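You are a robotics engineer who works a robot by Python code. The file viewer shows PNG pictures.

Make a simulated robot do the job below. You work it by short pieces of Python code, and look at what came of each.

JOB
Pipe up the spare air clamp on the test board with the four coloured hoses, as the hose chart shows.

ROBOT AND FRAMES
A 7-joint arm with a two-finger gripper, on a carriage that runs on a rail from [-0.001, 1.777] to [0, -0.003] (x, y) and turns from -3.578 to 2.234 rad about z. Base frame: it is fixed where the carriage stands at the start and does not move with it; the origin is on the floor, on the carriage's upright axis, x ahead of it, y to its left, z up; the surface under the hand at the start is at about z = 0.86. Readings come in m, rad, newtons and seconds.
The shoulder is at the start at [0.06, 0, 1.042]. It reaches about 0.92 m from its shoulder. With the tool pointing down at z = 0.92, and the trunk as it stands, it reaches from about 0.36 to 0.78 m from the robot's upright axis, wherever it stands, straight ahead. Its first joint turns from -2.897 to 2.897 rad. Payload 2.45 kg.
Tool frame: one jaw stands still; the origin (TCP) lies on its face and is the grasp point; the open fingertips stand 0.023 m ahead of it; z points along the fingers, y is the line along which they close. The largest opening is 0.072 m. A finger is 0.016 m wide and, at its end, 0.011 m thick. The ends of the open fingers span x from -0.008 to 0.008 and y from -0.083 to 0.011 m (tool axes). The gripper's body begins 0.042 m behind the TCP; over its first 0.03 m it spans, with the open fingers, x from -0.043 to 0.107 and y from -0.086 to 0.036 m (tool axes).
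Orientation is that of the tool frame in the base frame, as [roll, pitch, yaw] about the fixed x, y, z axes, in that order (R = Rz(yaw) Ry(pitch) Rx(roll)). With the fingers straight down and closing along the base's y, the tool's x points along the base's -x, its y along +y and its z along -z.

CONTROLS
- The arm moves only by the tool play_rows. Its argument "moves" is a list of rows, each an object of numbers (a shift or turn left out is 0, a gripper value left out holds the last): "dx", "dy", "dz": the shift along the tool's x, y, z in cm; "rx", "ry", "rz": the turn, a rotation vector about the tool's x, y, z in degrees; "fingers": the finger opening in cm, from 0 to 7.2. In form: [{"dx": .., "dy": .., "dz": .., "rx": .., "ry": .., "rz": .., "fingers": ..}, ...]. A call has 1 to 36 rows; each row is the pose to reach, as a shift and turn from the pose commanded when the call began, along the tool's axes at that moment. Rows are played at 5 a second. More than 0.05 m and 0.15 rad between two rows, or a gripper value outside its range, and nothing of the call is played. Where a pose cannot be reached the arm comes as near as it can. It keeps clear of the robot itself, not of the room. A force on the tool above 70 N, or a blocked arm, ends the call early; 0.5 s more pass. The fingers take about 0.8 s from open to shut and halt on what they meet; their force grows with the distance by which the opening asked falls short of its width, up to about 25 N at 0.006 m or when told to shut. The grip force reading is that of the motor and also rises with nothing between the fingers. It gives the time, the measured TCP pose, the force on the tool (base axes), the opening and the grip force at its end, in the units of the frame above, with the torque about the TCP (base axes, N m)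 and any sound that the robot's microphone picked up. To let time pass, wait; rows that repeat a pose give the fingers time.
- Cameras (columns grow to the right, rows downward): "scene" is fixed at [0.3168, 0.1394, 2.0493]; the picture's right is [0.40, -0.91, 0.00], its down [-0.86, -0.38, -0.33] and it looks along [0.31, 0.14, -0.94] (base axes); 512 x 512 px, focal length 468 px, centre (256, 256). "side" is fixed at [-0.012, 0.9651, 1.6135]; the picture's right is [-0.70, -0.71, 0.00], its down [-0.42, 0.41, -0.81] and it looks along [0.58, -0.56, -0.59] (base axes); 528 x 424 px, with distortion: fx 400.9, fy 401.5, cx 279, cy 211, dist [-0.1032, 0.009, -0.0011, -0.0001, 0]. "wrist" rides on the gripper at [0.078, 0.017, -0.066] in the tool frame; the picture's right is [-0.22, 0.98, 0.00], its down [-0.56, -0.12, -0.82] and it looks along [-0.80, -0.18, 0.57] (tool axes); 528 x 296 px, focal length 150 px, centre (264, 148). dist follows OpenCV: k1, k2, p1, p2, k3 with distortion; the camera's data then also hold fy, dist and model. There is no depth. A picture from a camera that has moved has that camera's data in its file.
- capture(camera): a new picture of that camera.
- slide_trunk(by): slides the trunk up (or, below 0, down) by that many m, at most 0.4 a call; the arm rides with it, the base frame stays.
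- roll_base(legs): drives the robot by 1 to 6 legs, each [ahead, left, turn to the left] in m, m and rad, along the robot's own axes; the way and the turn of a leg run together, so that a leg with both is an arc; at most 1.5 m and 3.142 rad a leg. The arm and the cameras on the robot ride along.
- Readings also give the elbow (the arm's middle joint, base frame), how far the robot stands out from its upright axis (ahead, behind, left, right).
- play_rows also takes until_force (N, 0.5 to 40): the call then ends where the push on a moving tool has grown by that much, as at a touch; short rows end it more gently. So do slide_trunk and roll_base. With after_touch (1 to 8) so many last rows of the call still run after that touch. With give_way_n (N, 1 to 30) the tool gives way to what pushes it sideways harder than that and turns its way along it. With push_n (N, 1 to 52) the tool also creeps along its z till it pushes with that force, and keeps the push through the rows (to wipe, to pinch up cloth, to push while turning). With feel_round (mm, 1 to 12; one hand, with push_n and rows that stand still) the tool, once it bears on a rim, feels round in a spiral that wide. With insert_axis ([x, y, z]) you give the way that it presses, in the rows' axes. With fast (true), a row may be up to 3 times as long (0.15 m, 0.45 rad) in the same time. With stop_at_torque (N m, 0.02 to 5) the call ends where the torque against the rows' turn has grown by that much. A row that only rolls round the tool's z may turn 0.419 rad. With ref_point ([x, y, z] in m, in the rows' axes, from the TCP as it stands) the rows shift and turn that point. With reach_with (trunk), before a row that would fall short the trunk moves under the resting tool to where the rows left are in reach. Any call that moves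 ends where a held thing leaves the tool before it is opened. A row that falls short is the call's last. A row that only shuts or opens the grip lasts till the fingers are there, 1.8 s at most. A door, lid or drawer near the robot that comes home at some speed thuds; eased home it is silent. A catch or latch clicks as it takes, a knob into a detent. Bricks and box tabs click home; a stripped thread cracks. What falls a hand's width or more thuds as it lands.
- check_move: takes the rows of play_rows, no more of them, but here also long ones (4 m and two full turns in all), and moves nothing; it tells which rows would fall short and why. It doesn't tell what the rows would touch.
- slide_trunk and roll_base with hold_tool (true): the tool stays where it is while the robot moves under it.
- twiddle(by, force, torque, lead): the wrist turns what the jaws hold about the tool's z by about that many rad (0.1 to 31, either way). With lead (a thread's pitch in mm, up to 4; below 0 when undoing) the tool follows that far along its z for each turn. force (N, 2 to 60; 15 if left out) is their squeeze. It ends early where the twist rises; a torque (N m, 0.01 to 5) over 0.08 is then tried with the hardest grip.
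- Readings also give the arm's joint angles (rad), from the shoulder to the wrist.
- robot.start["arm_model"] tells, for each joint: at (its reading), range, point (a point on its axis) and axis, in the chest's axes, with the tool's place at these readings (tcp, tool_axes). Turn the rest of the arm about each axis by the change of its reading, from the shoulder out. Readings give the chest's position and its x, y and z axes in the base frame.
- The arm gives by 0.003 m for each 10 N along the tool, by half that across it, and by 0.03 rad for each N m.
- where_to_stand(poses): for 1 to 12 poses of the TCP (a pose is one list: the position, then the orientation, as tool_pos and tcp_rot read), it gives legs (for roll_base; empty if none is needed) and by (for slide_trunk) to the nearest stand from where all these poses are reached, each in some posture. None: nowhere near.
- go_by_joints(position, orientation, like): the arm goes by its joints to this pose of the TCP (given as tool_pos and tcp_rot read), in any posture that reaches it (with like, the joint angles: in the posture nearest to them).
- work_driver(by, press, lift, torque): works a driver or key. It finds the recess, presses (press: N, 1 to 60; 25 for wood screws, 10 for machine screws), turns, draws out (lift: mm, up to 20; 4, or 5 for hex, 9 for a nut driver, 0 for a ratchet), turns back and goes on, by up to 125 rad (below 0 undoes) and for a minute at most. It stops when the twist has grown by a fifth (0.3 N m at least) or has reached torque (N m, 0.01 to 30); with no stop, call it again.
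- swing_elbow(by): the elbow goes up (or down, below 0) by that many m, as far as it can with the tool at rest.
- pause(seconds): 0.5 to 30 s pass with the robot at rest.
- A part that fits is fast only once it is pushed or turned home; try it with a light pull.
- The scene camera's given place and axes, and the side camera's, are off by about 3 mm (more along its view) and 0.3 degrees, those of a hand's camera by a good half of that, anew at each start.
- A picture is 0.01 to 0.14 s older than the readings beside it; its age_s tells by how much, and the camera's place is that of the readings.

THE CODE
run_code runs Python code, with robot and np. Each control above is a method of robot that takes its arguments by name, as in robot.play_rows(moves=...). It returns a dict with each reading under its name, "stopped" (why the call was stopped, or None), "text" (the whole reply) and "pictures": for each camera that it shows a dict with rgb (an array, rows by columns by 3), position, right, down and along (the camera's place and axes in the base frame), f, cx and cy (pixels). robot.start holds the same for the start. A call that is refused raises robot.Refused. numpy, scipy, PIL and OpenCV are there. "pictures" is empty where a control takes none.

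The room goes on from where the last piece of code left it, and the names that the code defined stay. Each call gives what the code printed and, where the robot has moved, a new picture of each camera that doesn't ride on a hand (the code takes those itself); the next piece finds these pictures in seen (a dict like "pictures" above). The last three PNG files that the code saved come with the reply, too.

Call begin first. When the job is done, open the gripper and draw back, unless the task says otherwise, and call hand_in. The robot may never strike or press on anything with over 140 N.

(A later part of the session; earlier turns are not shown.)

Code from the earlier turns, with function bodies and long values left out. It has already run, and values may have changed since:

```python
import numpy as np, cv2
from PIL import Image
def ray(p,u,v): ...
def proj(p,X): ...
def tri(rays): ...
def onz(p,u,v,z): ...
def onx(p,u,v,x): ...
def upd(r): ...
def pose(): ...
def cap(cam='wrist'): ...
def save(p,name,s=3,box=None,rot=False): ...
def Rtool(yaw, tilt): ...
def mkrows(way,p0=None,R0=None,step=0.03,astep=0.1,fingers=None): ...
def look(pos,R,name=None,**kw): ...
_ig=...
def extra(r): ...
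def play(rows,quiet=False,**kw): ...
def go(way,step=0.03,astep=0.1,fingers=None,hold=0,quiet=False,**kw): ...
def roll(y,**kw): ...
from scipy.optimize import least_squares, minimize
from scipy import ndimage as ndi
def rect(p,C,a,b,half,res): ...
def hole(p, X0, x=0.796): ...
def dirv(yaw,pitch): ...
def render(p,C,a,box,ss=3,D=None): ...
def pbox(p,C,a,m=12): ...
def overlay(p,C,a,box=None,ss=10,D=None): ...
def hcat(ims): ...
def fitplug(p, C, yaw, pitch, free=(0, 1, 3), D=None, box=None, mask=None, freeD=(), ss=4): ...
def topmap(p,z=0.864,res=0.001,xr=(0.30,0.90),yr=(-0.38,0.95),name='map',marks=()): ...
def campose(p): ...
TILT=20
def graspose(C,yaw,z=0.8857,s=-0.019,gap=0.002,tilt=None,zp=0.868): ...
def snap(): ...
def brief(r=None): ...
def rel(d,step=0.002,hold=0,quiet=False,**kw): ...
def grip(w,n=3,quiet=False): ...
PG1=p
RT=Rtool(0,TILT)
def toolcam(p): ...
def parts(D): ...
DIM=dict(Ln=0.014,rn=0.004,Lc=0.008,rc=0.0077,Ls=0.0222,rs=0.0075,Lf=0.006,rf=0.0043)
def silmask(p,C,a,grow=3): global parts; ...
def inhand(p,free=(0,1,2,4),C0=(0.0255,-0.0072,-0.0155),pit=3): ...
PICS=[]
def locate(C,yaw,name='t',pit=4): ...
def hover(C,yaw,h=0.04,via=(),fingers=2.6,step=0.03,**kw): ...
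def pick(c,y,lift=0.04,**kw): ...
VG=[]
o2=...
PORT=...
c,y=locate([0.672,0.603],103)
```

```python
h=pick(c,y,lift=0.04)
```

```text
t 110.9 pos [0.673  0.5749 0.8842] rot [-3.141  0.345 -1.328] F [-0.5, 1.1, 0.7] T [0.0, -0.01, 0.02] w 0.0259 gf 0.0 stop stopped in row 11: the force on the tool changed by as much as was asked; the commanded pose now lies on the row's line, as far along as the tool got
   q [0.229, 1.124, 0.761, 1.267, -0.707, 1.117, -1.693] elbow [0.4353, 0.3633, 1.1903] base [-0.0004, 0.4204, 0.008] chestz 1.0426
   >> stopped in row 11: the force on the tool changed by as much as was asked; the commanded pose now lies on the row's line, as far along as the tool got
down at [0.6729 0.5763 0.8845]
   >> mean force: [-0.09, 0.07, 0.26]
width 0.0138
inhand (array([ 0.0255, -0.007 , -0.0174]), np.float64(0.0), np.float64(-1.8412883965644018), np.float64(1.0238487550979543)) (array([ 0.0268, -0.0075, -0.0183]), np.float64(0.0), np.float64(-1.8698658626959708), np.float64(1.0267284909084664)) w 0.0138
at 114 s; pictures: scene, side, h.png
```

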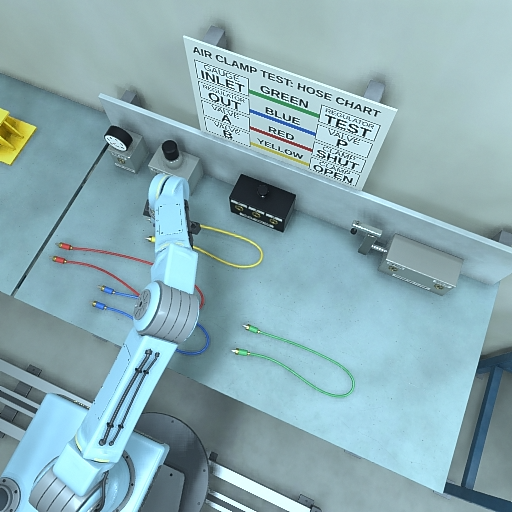

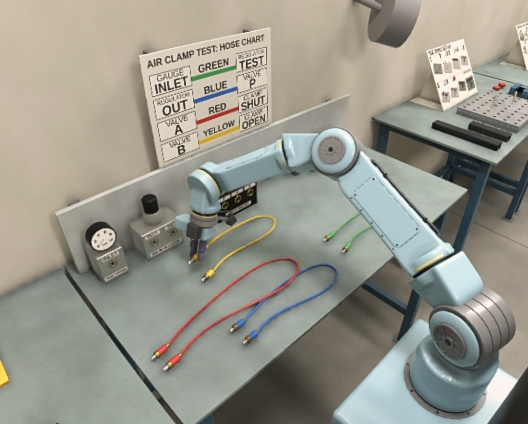

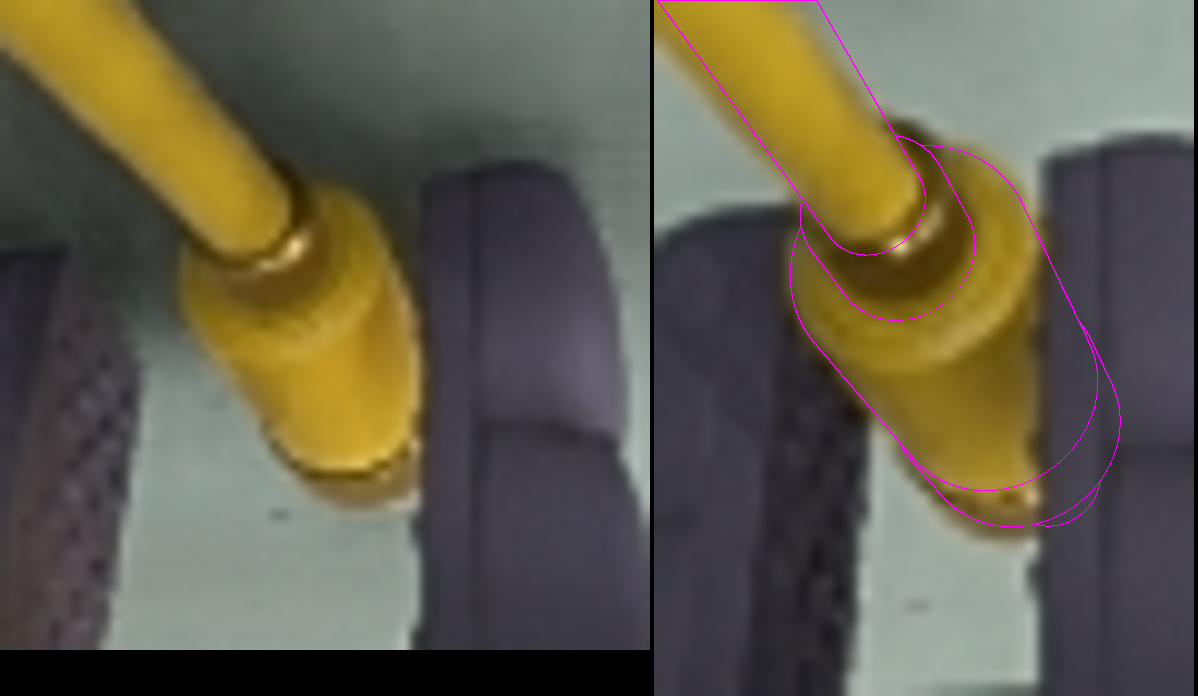

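```python
def contours(q,C,a,D=None):
    D=D or DIM
    e1=np.cross(a,[0,0,1.]);e1/=np.linalg.norm(e1);e2=np.cross(e1,a)
    sa=-D['Lc'];sb=sa-D['Ls'];sc=sb-D['Lf']
    o=q['position']-C;op=o-(o@a)*a;dist=np.linalg.norm(op);n=op/dist;m=np.cross(a,n)
    out=[]
    def arc(s,r,t0,t1,w,N=24):
        t=np.radians(np.linspace(t0,t1,N));out.append((proj(q,C+s*a+r*(np.cos(t)[:,None]*n+np.sin(t)[:,None]*m)),w))
    arc(sc,0.003,-75,75,1.0);arc(sb,D['rf'],-75,75,1.0);arc(sa,D['rs'],-70,70,1.0);arc(0,D['rc'],-70,70,1.5)
    arc(sc,D['rf'],85,125,0.4,8);arc(sc,D['rf'],-125,-85,0.4,8)
    arc(sb+0.0012,D['rs']-0.0003,90,135,0.4,8);arc(sb+0.0012,D['rs']-0.0003,-135,-90,0.4,8)
    for sg in(1,-1):
        ph=np.arccos(D['rs']/dist)*sg;s=np.linspace(sb+0.002,sa,20)
        out.append((proj(q,C+s[:,None]*a+D['rs']*(np.cos(ph)*n+np.sin(ph)*m)),1.0))
    return out
def edgefit(q,C,yaw,pit,free,umax=260.5,prior=None,rng=(2.5,2.5,2.5,5,5)):
    I=np.sqrt(q['rgb'].astype(np.float32));I=np.concatenate([I*0.6,(I-I.mean(2,keepdims=True))*1.2],2)
    I=ndi.gaussian_filter(I,(0.5,0.5,0))
    def samp(P): return np.stack([ndi.map_coordinates(I[...,k],[P[:,1]-.5,P[:,0]-.5],order=1) for k in range(6)],1)
    x0=np.array([*(np.array(C)*1000),yaw,pit]);free=list(free)
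    keep=[P[:,0]<umax-1.5 for P,w in contours(q,x0[:3]/1000,dirv(yaw,pit))]
    def f(z):
        x=x0.copy();x[free]+=z;s=0;A=[];B=[];W=[]
        for (P,w),k in zip(contours(q,x[:3]/1000,dirv(x[3],x[4])),keep):
            T=np.gradient(P,axis=0);N=np.stack([-T[:,1],T[:,0]],1);N/=np.linalg.norm(N,axis=1,keepdims=True)
            A.append((P+0.6*N)[k]);B.append((P-0.6*N)[k]);W.append(np.full(k.sum(),w/len(P)))
        g=np.linalg.norm(samp(np.vstack(A))-samp(np.vstack(B)),axis=1)
        return -(np.concatenate(W)*np.sqrt(g)).sum()+(prior(x) if prior else 0)
    rs=np.random.RandomState(0);Z=rs.uniform(-1,1,(500,len(free)))*np.array(rng)[free];sc=np.array([f(z) for z in Z])
    best=None
    for i in np.argsort(sc)[:5]:
        z=Z[i];r=minimize(f,z,method='Nelder-Mead',options=dict(initial_simplex=np.vstack([z,z+np.eye(len(z))*0.6]),xatol=0.02,fatol=1e-4))
        if best is None or r.fun<best.fun: best=r
    x=x0.copy();x[free]+=best.x
    return x[:3]/1000,x[3],x[4],best.fun
def inhand2(p,x0=0.0255,z0=-0.016):
    q=toolcam(p)
    c,y,t,e=edgefit(q,[x0,-0.0073,z0],0,2,(0,1,2,4),prior=lambda x:0.03*(x[0]-x0*1000)**2+0.1*(x[1]+7.3)**2,rng=(1.5,0.7,3,0,6))
    return c,t,e,overlay(q,c,dirv(0,t),box=(230,92,275,150),ss=10)
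ims=[]
for q in (PG1,PICS[2],PICS[-1]):
    c,t,e,im=inhand2(q);print(c,t,e);ims.append(im)
Image.fromarray(hcat(ims)).save('h.png')
```

```text
[ 0.0256 -0.0073 -0.0141] 6.883954749552674 -7.197230503118272
[ 0.025  -0.0076 -0.017 ] 1.2542643439084595 -6.549798792272623
[ 0.0254 -0.0074 -0.0169] 0.8950968272412736 -7.747495785106961
at 114 s; pictures: h.png
```

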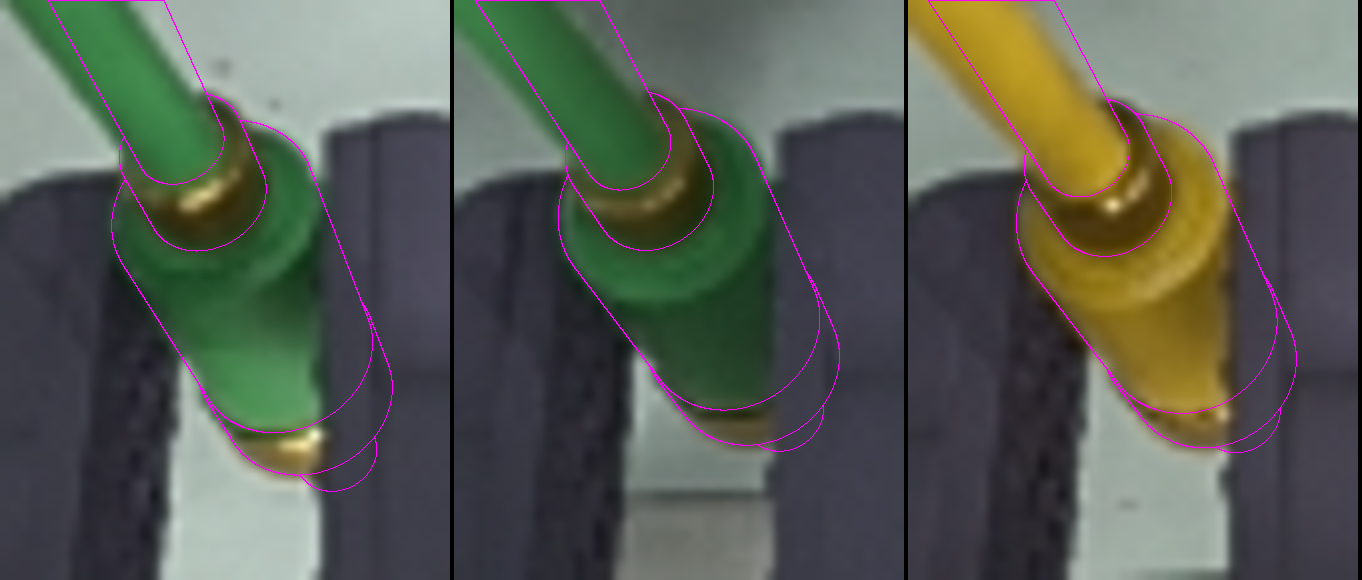

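```python
way=[([0.685,0.52,1.0],Rtool(80,TILT)),([0.71,0.42,1.06],Rtool(35,TILT)),([0.72,0.28,1.07],Rtool(0,TILT))]
print(robot.check_move(moves=mkrows(way,step=0.013,astep=0.07))['text'])
go(way,step=0.013,astep=0.07)
```

```text
every row is in reach
t 120.2 pos [0.7225 0.2791 1.0696] rot [ 3.135  0.347 -3.137] F [0.3, 0.1, 0.0] T [0.02, 0.01, -0.02] w 0.0138 gf 24.9 stop None
   q [0.403, 0.75, 0.307, 1.196, -0.445, 1.031, -0.401] elbow [0.3457, 0.3154, 1.3143] base [-0.0004, 0.4204, 0.008] chestz 1.043
at 120 s; pictures: scene, side
```

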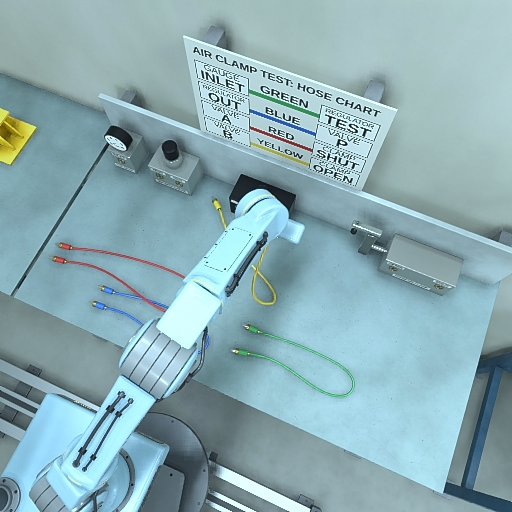

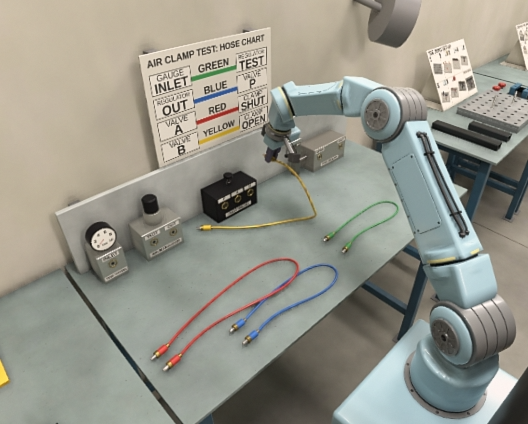

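```python
go(([0.70,0.22,1.03],Rtool(0,TILT)),step=0.012,quiet=True)
roll(0.25)
go(([0.71,-0.024,0.95],Rtool(0,TILT)),step=0.012)
roll(0.0,hold_tool=True)
topmap(cap('scene'))
```

```text
t 123.7 pos [0.699  0.0476 1.0298] rot [3.142 0.35  3.133] F [0.1, -0.1, 0.3] T [0.02, -0.01, -0.03] w 0.0138 gf 24.9 stop None
   q [0.513, 0.77, 0.316, 1.29, -0.401, 0.904, -0.447] elbow [0.3358, 0.1102, 1.3077] base [-0.0016, 0.2491, 0.003] chestz 1.0435
t 126.4 pos [ 0.7099 -0.0245  0.9504] rot [ 3.14   0.348 -3.141] F [1.2, 0.6, 0.0] T [0.04, 0.02, 0.01] w 0.0138 gf 25.1 stop None
   q [0.595, 0.956, 0.321, 1.166, -0.393, 0.85, -0.555] elbow [0.3583, 0.0589, 1.2444] base [-0.0, 0.2453, 0.005] chestz 1.0435
t 131.9 pos [ 0.7095 -0.0268  0.9499] rot [3.14  0.348 3.14 ] F [-0.5, 0.3, -0.5] T [0.01, -0.03, -0.02] w 0.0138 gf 25.1 stop None
   q [0.152, 0.799, 0.166, 1.478, -0.356, 0.616, -0.054] elbow [0.3743, -0.0402, 1.2999] base [-0.0035, 0.0007, 0.001] chestz 1.0427
at 132 s; pictures: scene, side, map.png
```

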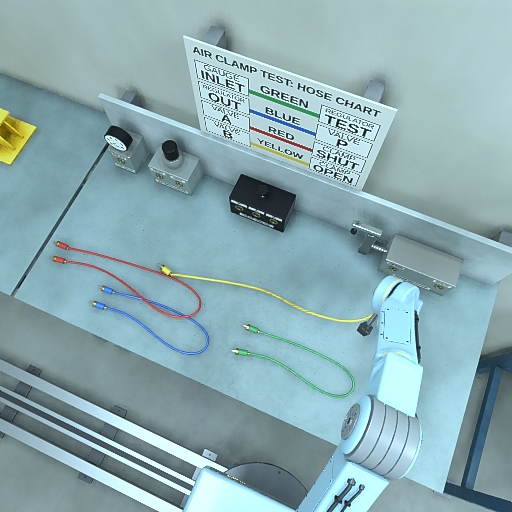

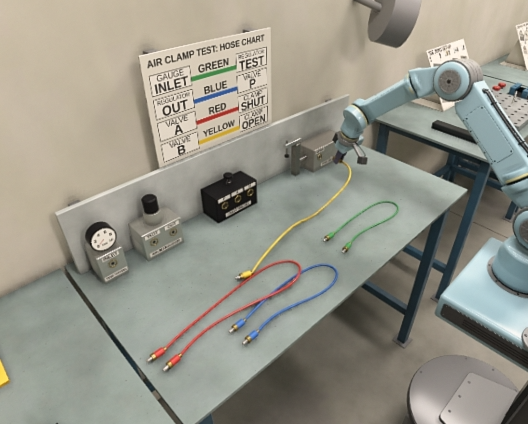

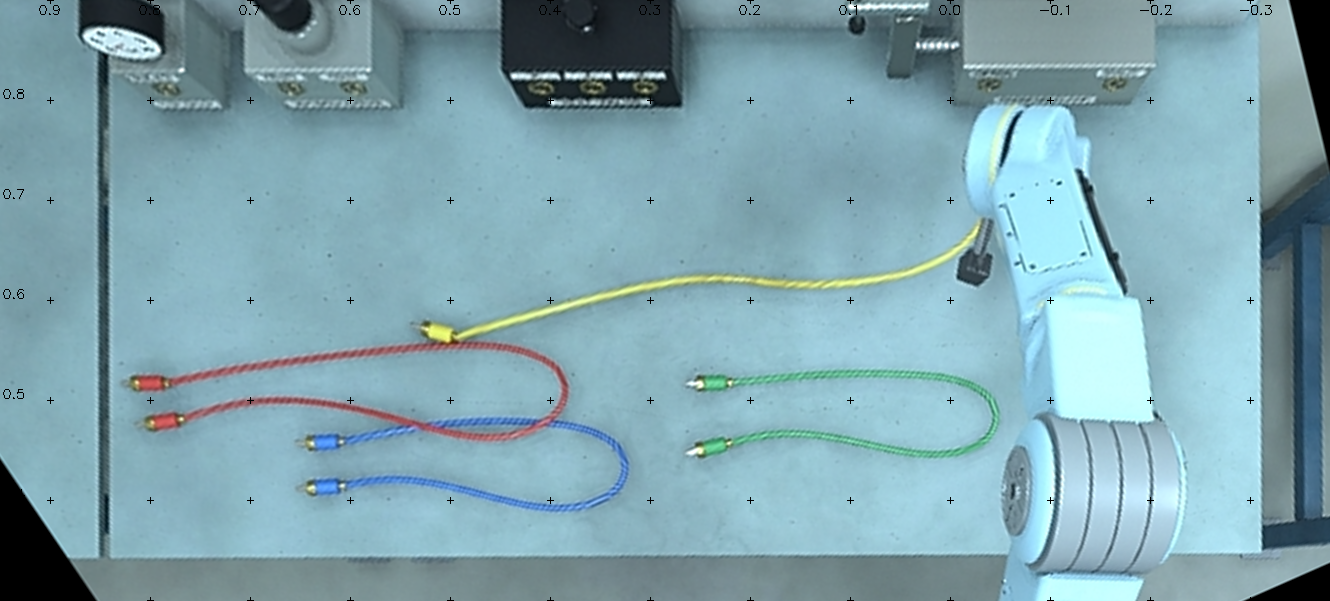

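```python
def toolfor(Cw,c,pit,yaw=0):
    # tool pose that puts the collar's front centre at Cw with the plug level
    R=Rtool(yaw,TILT-pit);ct=RT.T@c
    return np.array(Cw)-R@ct,R
def sight(name,x0=0.0255,back=0.03,via=(),step=0.01):
    p=snap();c,t,e,im=inhand2(p,x0)
    port=np.array(PORT[name])
    P,R=toolfor(port+[-back,0.0125,-0.008],c,t)
    go(list(via)+[(P,R)],step=step,hold=2,quiet=True)
    p=snap();PICS.append(p);c,t,e,im=inhand2(p,x0)
    Hc,s=hole(p,port)
    print('inhand',c,round(t,1),round(e,1),'port',Hc,round(s,2),'vs',port)
    tl=rect(p,Hc,[0,1,0],[0,0,1],0.02,0.00008).copy();cv2.circle(tl,(250,250),55,(255,0,0),1)
    Image.fromarray(hcat([im,tl,np.array(Image.fromarray(p['rgb']).crop((190,70,330,190)).resize((700,600),Image.BICUBIC))])).save('h.png')
    return c,t,Hc
c,t,Hc=sight('OPEN')
```

```text
>> mean force: [0.05, -0.15, -0.23]
inhand [ 0.0253 -0.0075 -0.0148] 4.0 -6.1 port [ 0.796  -0.0324  0.9158] 0.01 vs [ 0.796  -0.0315  0.916 ]
at 134 s; pictures: scene, side, h.png
```

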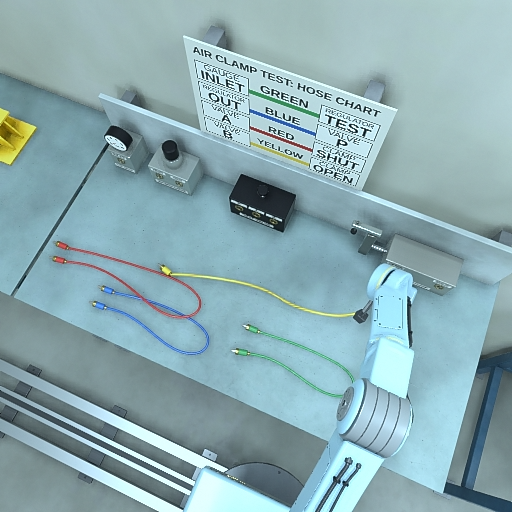

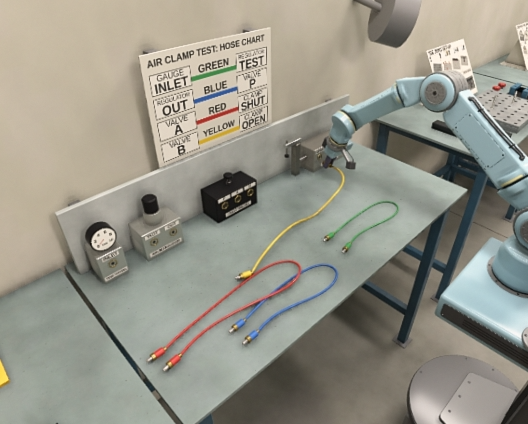

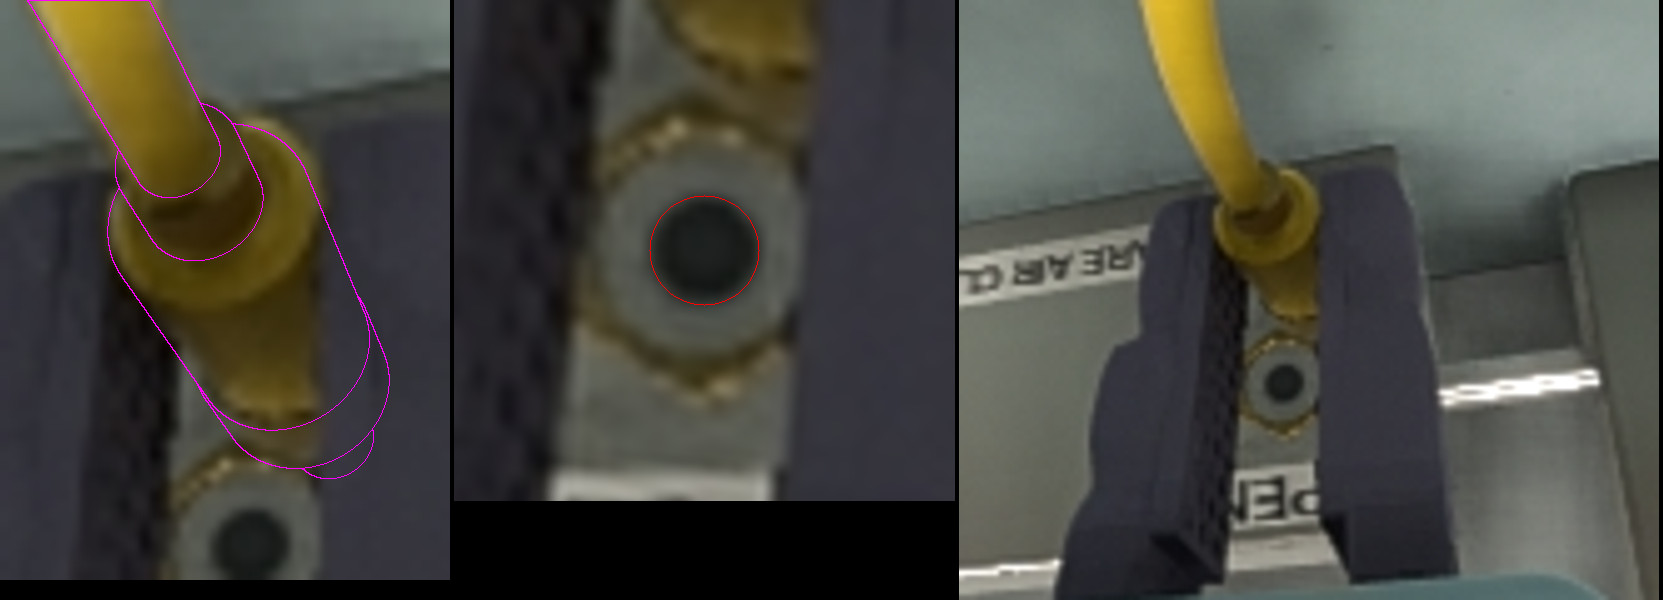

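```python
c=np.array([0.0254,-0.0073,-0.0169]);t=0.9
HAND=dict(c=c,t=t)
def collar():
    P,R=pose();return P+R@(RT.T@HAND['c'])
Hc=(Hc*2+np.array(PORT['OPEN']))/3
P,R=toolfor(Hc+[-0.021,0,0],c,t)
go((P,R),step=0.004,hold=2,quiet=True)
p=snap();print('collar',collar(),'port',Hc)
r=rel([0.022,0,0],step=0.001,until_force=4)
p=snap();print('collar',collar())
save(p,'a1',6,box=(190,70,330,190))
```

```text
>> mean force: [-0.01, 0.43, -0.23]
collar [ 0.7756 -0.0321  0.9158] port [ 0.796  -0.0321  0.9159]
t 138.9 pos [ 0.7635 -0.0257  0.9312] rot [ 3.142  0.334 -3.14 ] F [1.5, 0.3, -0.5] T [0.04, 0.0, -0.06] w 0.0138 gf 25.1 stop stopped in row 16: the force on the tool changed by as much as was asked; the commanded pose now lies on the row's line, as far along as the tool got
   q [0.126, 0.953, 0.161, 1.201, -0.386, 0.777, -0.127] elbow [0.408, -0.0339, 1.2478] base [-0.0035, 0.0006, 0.001] chestz 1.0427
   >> stopped in row 16: the force on the tool changed by as much as was asked; the commanded pose now lies on the row's line, as far along as the tool got
collar [ 0.7886 -0.0327  0.9147]
at 139 s; pictures: scene, side, a1.png
```

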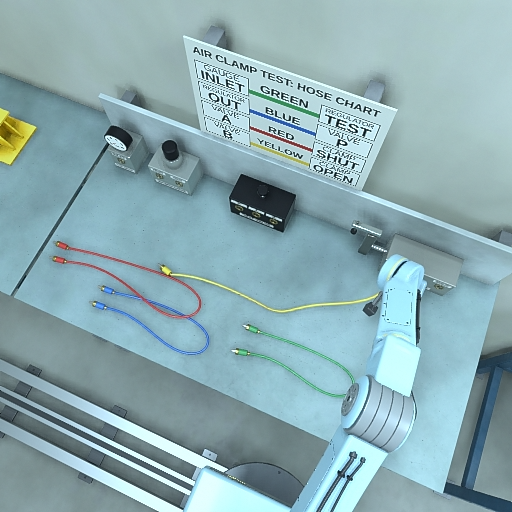

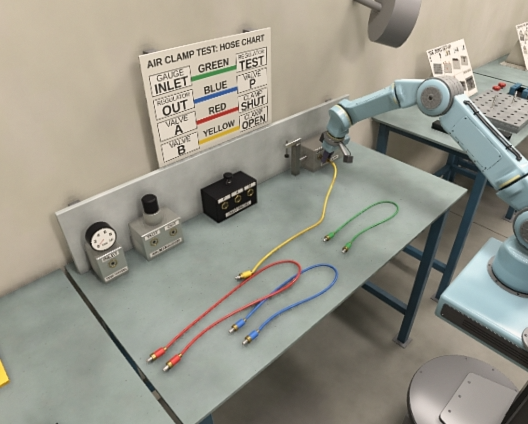

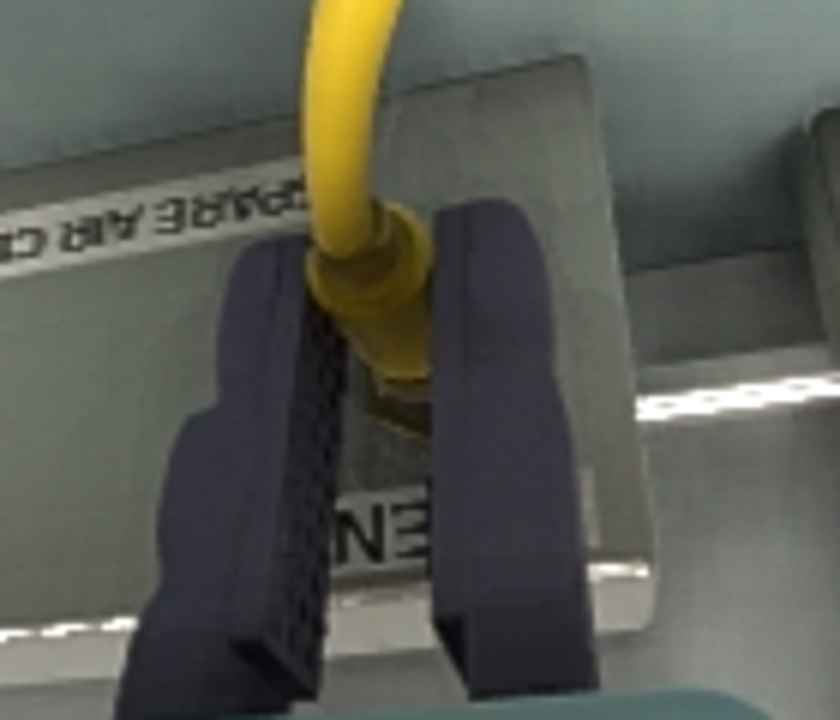

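```python
import re
def mf(r):
    if 'mean force' in r: return np.array(r['mean force'])
    m=re.search(r'mean force: \[(.*?)\]',r['text']);return np.array(eval(m.group(1))) if m else np.array(r['force'])
def nudge(d,n=1,hold=3,**kw):
    P,R=pose();dd=R.T@np.array(d)*100
    rows=[dict(dx=float(dd[0]*k/n),dy=float(dd[1]*k/n),dz=float(dd[2]*k/n)) for k in range(1,n+1)];rows+=[rows[-1]]*hold
    r=upd(robot.play_rows(moves=rows,**kw));snap()
    other=[l for l in r['text'].split('\n') if not any(l.startswith(k) for k in _ig+['mean force'])]
    print('collar',collar(),'F',mf(r),'T',r['wrist_torque'],'w',r['gripper_width'],other)
    return r
for i in range(8):
    r=nudge([0.0015,0,0])
    if abs(mf(r)[0])>20 or 'click' in r['text']: break
save(snap(),'a1',6,box=(190,70,330,190))
```

```text
collar [ 0.7882 -0.033   0.9144] F [-2.14 -0.23 -1.83] T [0.01, 0.08, -0.09] w 0.0138 []
collar [ 0.789  -0.0326  0.9145] F [-4.84  0.14 -1.31] T [0.02, 0.11, -0.08] w 0.0138 []
collar [ 0.7906 -0.0335  0.915 ] F [-3.79  0.45 -1.65] T [0.01, 0.09, -0.06] w 0.0138 []
collar [ 0.791  -0.0326  0.9155] F [-5.7   0.33 -1.68] T [0.0, 0.13, -0.06] w 0.0138 []
collar [ 0.7922 -0.0327  0.9154] F [-8.96  0.87 -1.32] T [0.05, 0.15, -0.09] w 0.0138 []
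collar [ 0.7924 -0.032   0.915 ] F [-10.82  -0.22  -0.84] T [0.0, 0.21, -0.14] w 0.0138 []
collar [ 0.7931 -0.0325  0.9152] F [-13.59  -0.83  -0.61] T [0.0, 0.22, -0.16] w 0.0138 []
collar [ 0.7962 -0.0323  0.9155] F [-12.26  -0.22   0.07] T [0.01, 0.16, -0.11] w 0.0138 []
at 146 s; pictures: scene, side, a1.png
```

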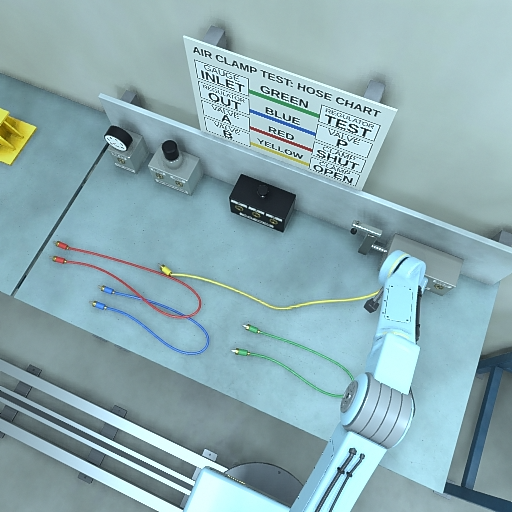

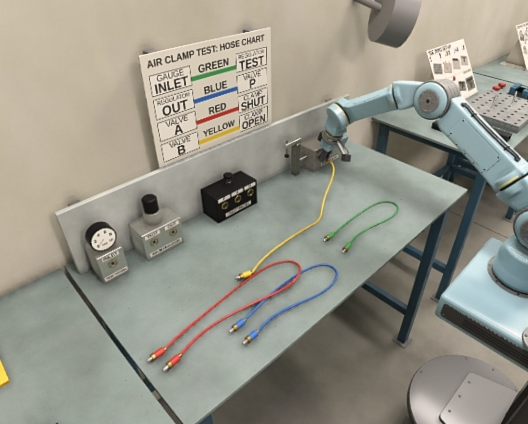

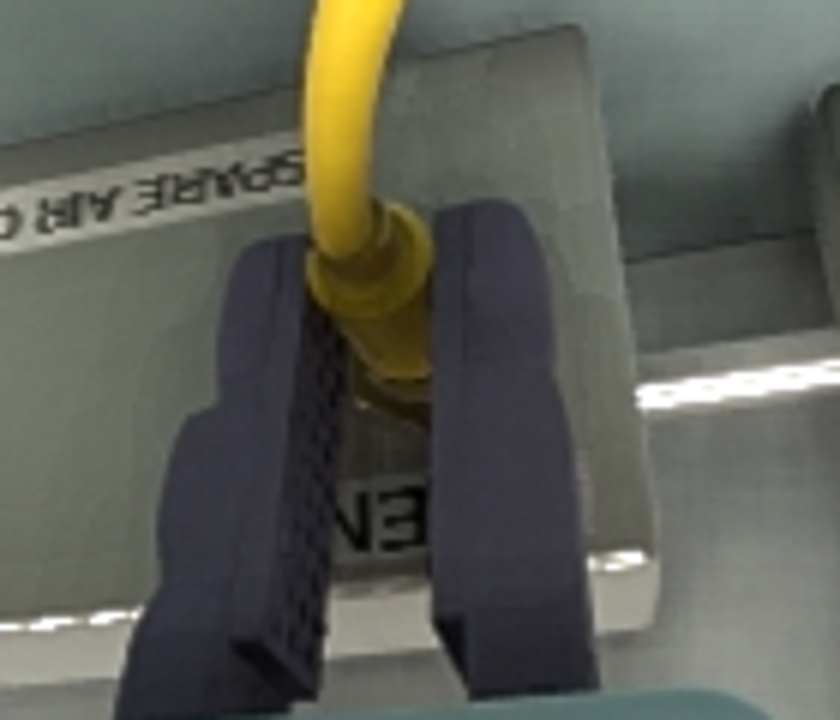

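```python
print(r['text']);print(r.keys())
for i in range(5):
    r=nudge([0.0012,0,0])
    if abs(mf(r)[0])>21 or 'click' in r['text']: break
print(r['text'])
```

```text
time: 146.2
tool_pos: [0.772, -0.0246, 0.9333]
tcp_rot: [-3.141, 0.322, 3.138]
force: [-12.3, -0.3, -1.1]
mean force: [-12.26, -0.22, 0.07]
wrist_torque: [0.01, 0.16, -0.11]
gripper_width: 0.0138
grasp_force: 24.2
joint angles: [0.119, 0.981, 0.157, 1.136, -0.394, 0.833, -0.148]
elbow: [0.4163, -0.0343, 1.2348]
joints allow a turn about the tool's z of: [4.014, -3.142]
trunk travel left (down, up): [-0.526, 0.064]
robot x, y, heading: [-0.0036, 0.0006, 0.001]
stands out: [0.797, 0.228, 1.987, 0.218]
chest position: [-0.0011, 0.0009, 1.0429]
chest axes: [[1.0, 0.0037, 0.0008], [-0.0037, 1.0, 0.0], [-0.0008, 0.0, 1.0]]
dict_keys(['stopped', 'text', 'time', 'tool_pos', 'tcp_rot', 'force', 'mean force', 'wrist_torque', 'gripper_width', 'grasp_force', 'joint angles', 'elbow', "joints allow a turn about the tool's z of", 'trunk travel left (down, up)', 'robot x, y, heading', 'stands out', 'chest position', 'chest axes', 'pictures', 'raw'])
collar [ 0.7968 -0.0326  0.9149] F [-12.24  -0.1   -1.56] T [-0.01, 0.22, -0.1] w 0.0138 ['heard: snap']
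collar [ 0.7975 -0.0324  0.9149] F [-12.66  -0.78  -0.28] T [0.01, 0.18, -0.16] w 0.0138 []
collar [ 0.7975 -0.0324  0.9149] F [-16.32  -1.08   0.07] T [-0.03, 0.21, -0.2] w 0.0138 []
collar [ 0.7973 -0.0322  0.9145] F [-19.74  -0.33  -0.02] T [-0.02, 0.27, -0.17] w 0.0138 []
collar [ 0.7983 -0.0335  0.915 ] F [-19.89  -0.71  -1.34] T [0.0, 0.33, -0.21] w 0.0138 []
time: 150.7
tool_pos: [0.773, -0.0261, 0.9328]
tcp_rot: [3.141, 0.314, 3.137]
force: [-20.4, -0.8, -2.3]
mean force: [-19.89, -0.71, -1.34]
wrist_torque: [0.0, 0.33, -0.21]
gripper_width: 0.0138
grasp_force: 24.7
joint angles: [0.117, 0.993, 0.155, 1.107, -0.398, 0.862, -0.159]
elbow: [0.4197, -0.0338, 1.2336]
joints allow a turn about the tool's z of: [4.014, -3.142]
trunk travel left (down, up): [-0.526, 0.064]
robot x, y, heading: [-0.0036, 0.0006, 0.001]
stands out: [0.8, 0.228, 1.987, 0.218]
chest position: [-0.0026, 0.0001, 1.0422]
chest axes: [[1.0, 0.0036, 0.0013], [-0.0036, 1.0, 0.0001], [-0.0013, -0.0001, 1.0]]
at 151 s; pictures: scene, side
```

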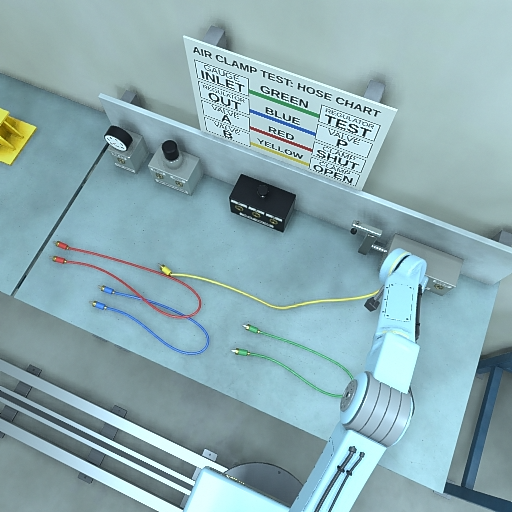

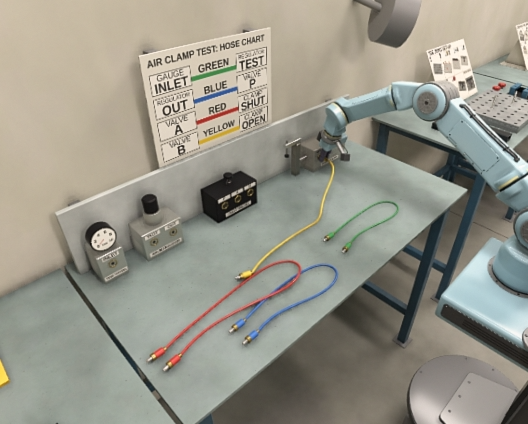

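```python
r=nudge([-0.005,0,0],n=3)
for i in range(10):
    r=nudge([-0.0012,0,0])
    if mf(r)[0]>4.5: break
```

```text
collar [ 0.7984 -0.0331  0.9142] F [-3.31  0.12 -2.27] T [0.01, 0.09, -0.08] w 0.0138 []
collar [ 0.7983 -0.0329  0.9146] F [-1.15  1.5  -2.18] T [0.04, 0.1, -0.03] w 0.0138 []
collar [ 0.7981 -0.0335  0.9144] F [ 2.21  1.28 -3.03] T [0.07, 0.06, 0.01] w 0.0138 []
collar [ 0.799  -0.0329  0.9145] F [ 6.43  0.23 -3.16] T [0.03, -0.01, 0.02] w 0.0138 []
at 155 s; pictures: scene, side
```

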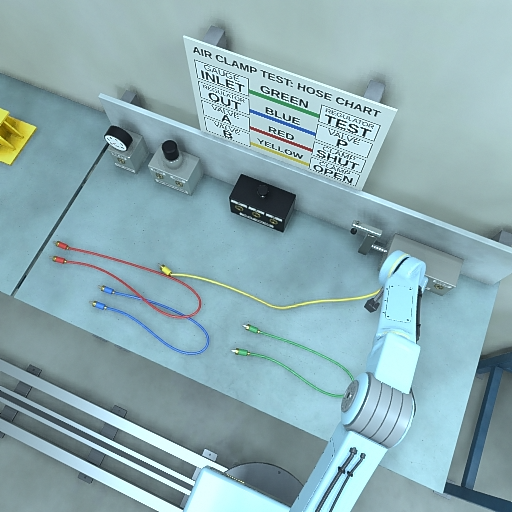

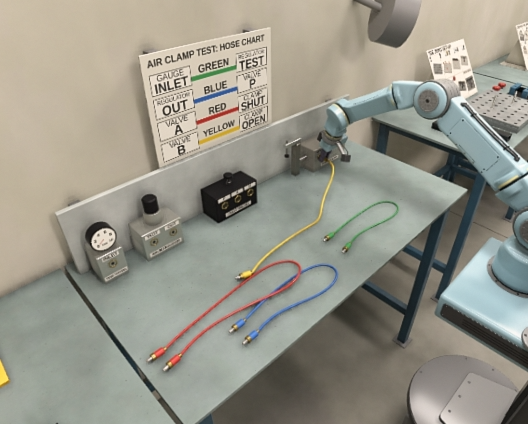

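```python
def release(w=2.4):
    grip(w,n=4,quiet=True)
    P,R=pose()
    go([(P+R[:,1]*0.003,R),(P+R[:,1]*0.003-R[:,2]*0.045,R),(P+R[:,1]*0.003-R[:,2]*0.045+[-0.03,0,0.0],R)],step=0.006)
nudge([0.0025,0,0.0005])
release()
P,R=pose();go((P+[0,0.035,-0.015],R),fingers=5,quiet=True)
save(snap(),'a1',3,rot=True)
topmap(cap('scene'))
```

```text
collar [ 0.7989 -0.0329  0.9146] F [-0.6   0.44 -2.15] T [0.03, 0.03, -0.03] w 0.0138 []
   >> mean force: [-0.32, 1.0, -0.29]
t 160.1 pos [ 0.7285 -0.0214  0.9766] rot [-3.14   0.33   3.141] F [0.6, 0.2, -0.4] T [-0.02, -0.01, -0.01] w 0.0234 gf 0.1 stop None
   q [0.133, 0.813, 0.161, 1.349, -0.368, 0.766, -0.12] elbow [0.3783, -0.0312, 1.2951] base [-0.0035, 0.0006, 0.001] chestz 1.0427
at 161 s; pictures: scene, side, a1.png, map.png
```

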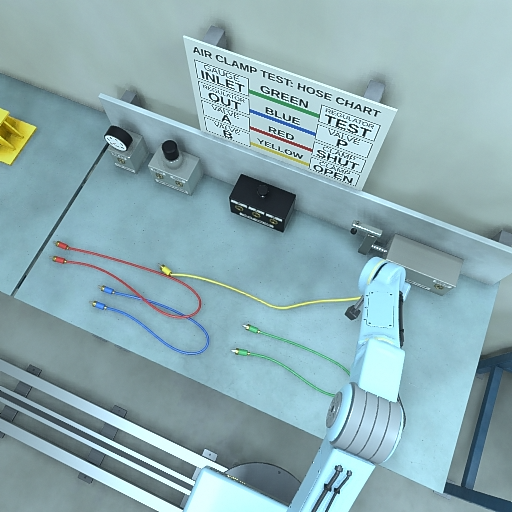

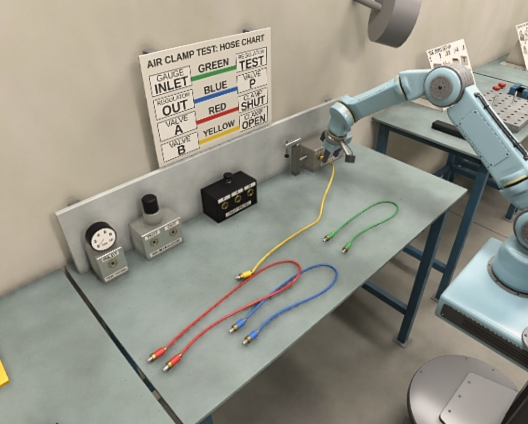

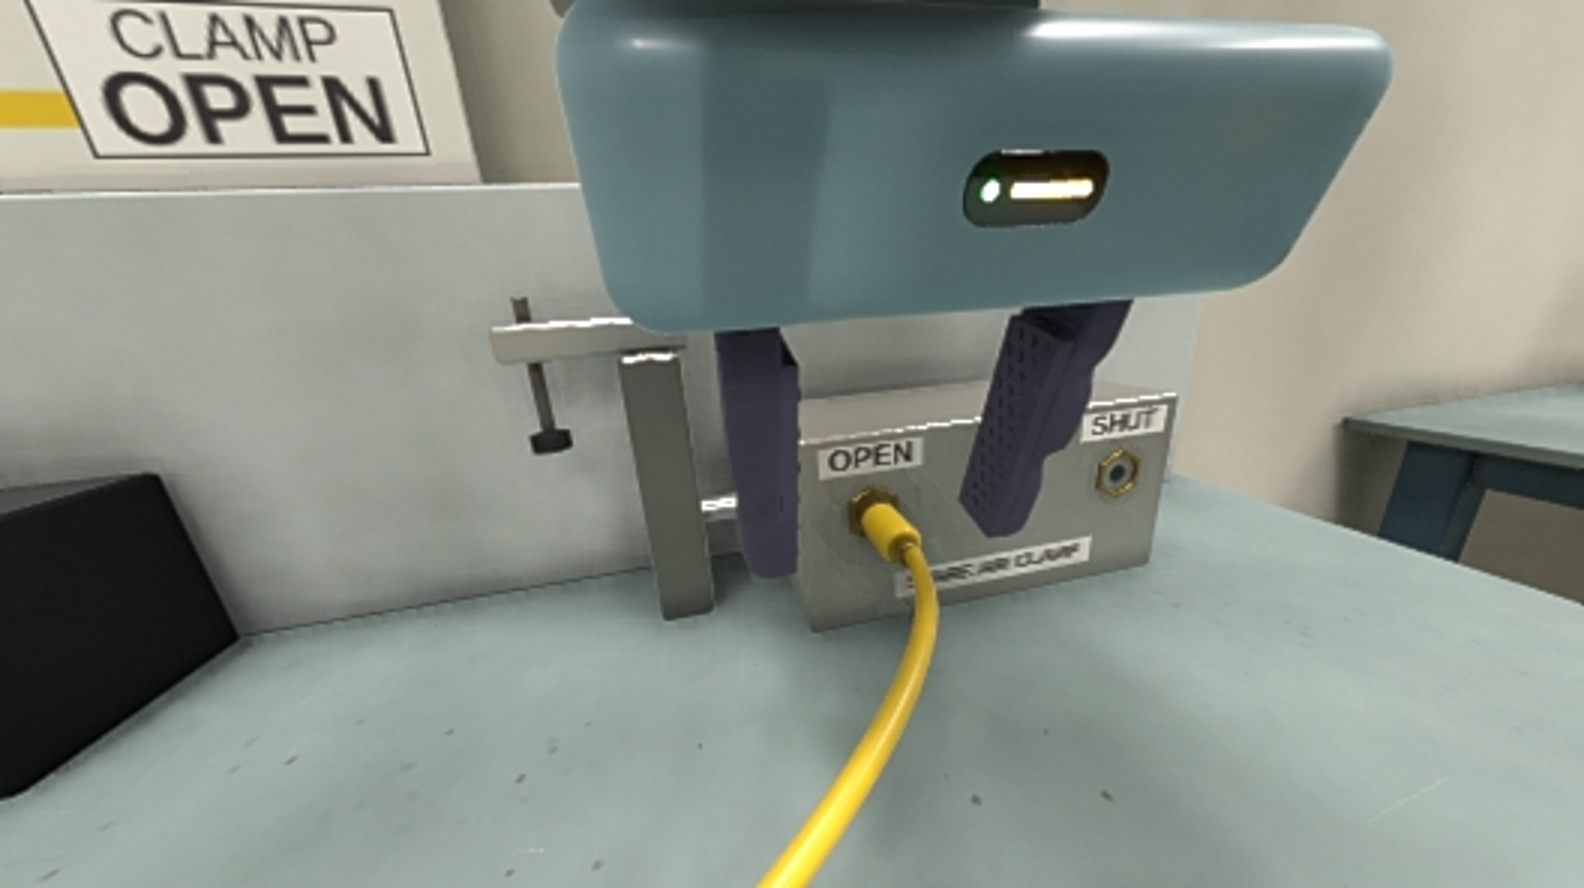

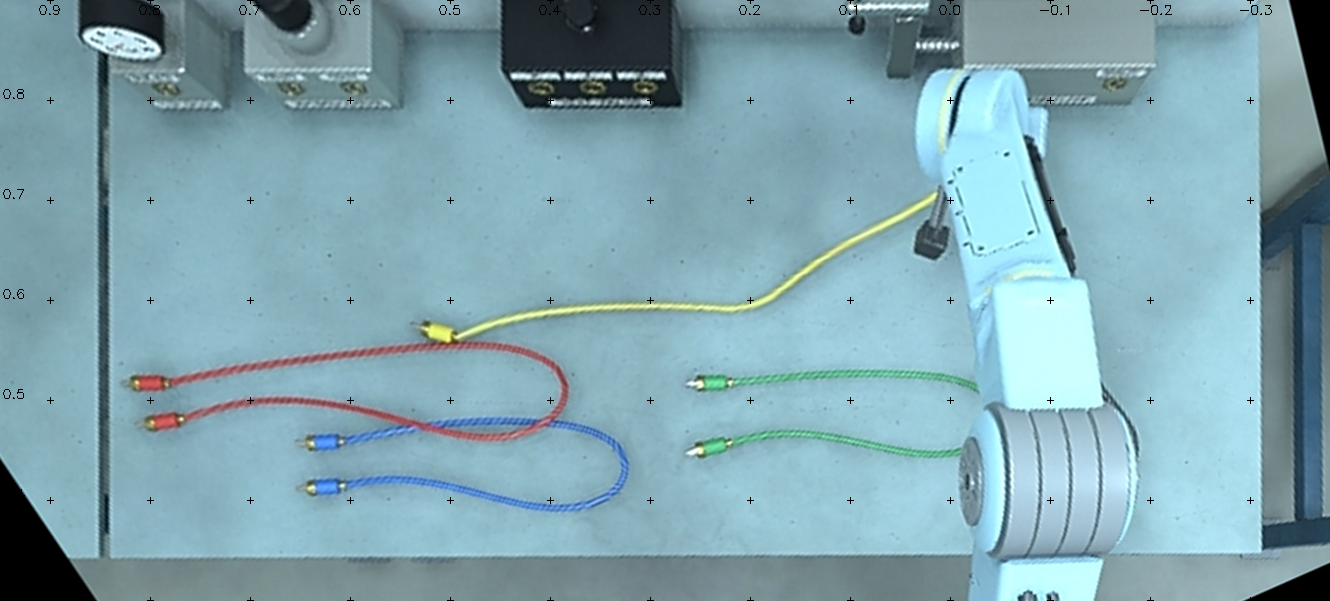

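```python
go(([0.66,0.03,1.0],Rtool(30,TILT)),quiet=True)
roll(0.35)
hover([0.574,0.527],70,h=0.05)
c,y=locate([0.574,0.527],70)
save(PICS[-1],'a1',7,box=(190,20,330,130))
```

```text
t 165.1 pos [0.6595 0.379  0.9996] rot [-3.137  0.353 -2.611] F [1.1, 0.5, -0.5] T [0.01, -0.01, 0.0] w 0.0494 gf 0.1 stop None
   q [0.298, 0.674, 0.445, 1.625, -0.367, 0.674, -0.539] elbow [0.3326, 0.2843, 1.3378] base [0.0014, 0.3442, 0.002] chestz 1.0425
t 166.8 pos [0.5578 0.5074 0.9366] rot [-3.136  0.352 -1.919] F [0.3, 0.4, 0.5] T [0.0, 0.02, 0.02] w 0.0258 gf 0.1 stop None
   q [0.276, 0.73, 0.674, 1.904, -0.452, 0.513, -0.853] elbow [0.3485, 0.2935, 1.326] base [0.0014, 0.3447, 0.002] chestz 1.0425
plug [0.5755 0.5196 0.8693] 64.7 17.65
at 167 s; pictures: scene, side, t.png, a1.png
```

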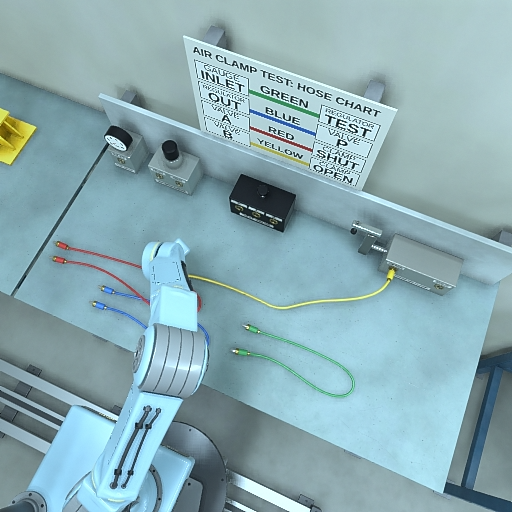

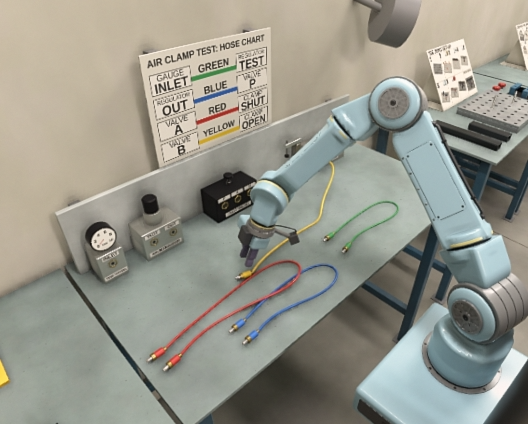

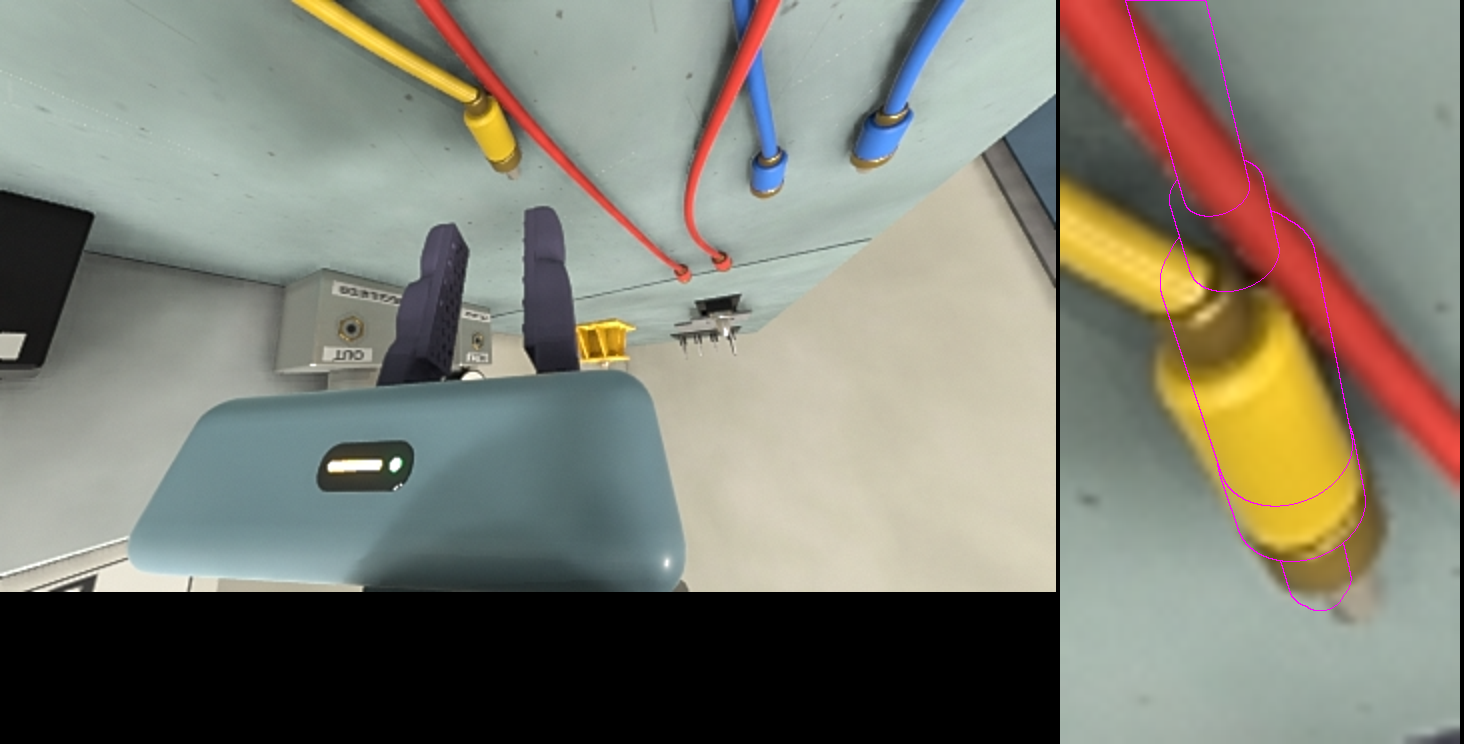

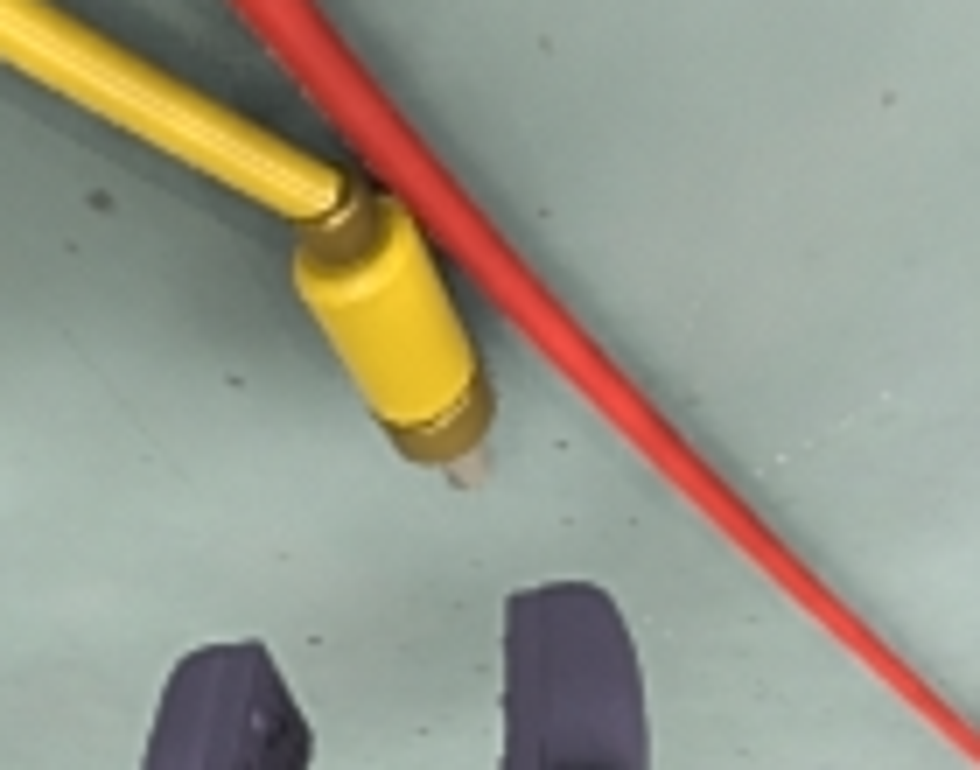

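```python
p=PICS[-1]
for uv in [(400,160),(560,325),(700,465),(850,630),(970,745)]:
    print(onz(p,190+uv[0]/7,20+uv[1]/7,0.8635))
def straddle(X,yaw,w=0.026,z=0.8857):
    R=Rtool(yaw,TILT);G=np.array([X[0],X[1],0.8635])
    return G+R[:,1]*w/2-R[:,2]*(z-0.8635)/np.cos(np.radians(TILT)),R
X=onz(p,190+700/7,20+465/7,0.8635);X2=onz(p,190+850/7,20+630/7,0.8635)
yw=np.degrees(np.arctan2(*(X2-X)[[1,0]]));X=X+(X2-X)*(0.572-X[1])/(X2[1]-X[1]);print(X,yw)
P,R=straddle(X,yw)
go([(P+[0,0,0.04],R),(P+[0,0,0.012],R)],step=0.01,quiet=True)
save(snap(),'a1',2)
```

```text
[0.5604 0.4964 0.8635]
[0.5575 0.5269 0.8635]
[0.5533 0.5652 0.8635]
[0.5479 0.6363 0.8635]
[0.5378 0.7255 0.8635]
[0.5528 0.572  0.8635] 94.33125937969729
at 169 s; pictures: scene, side, a1.png
```

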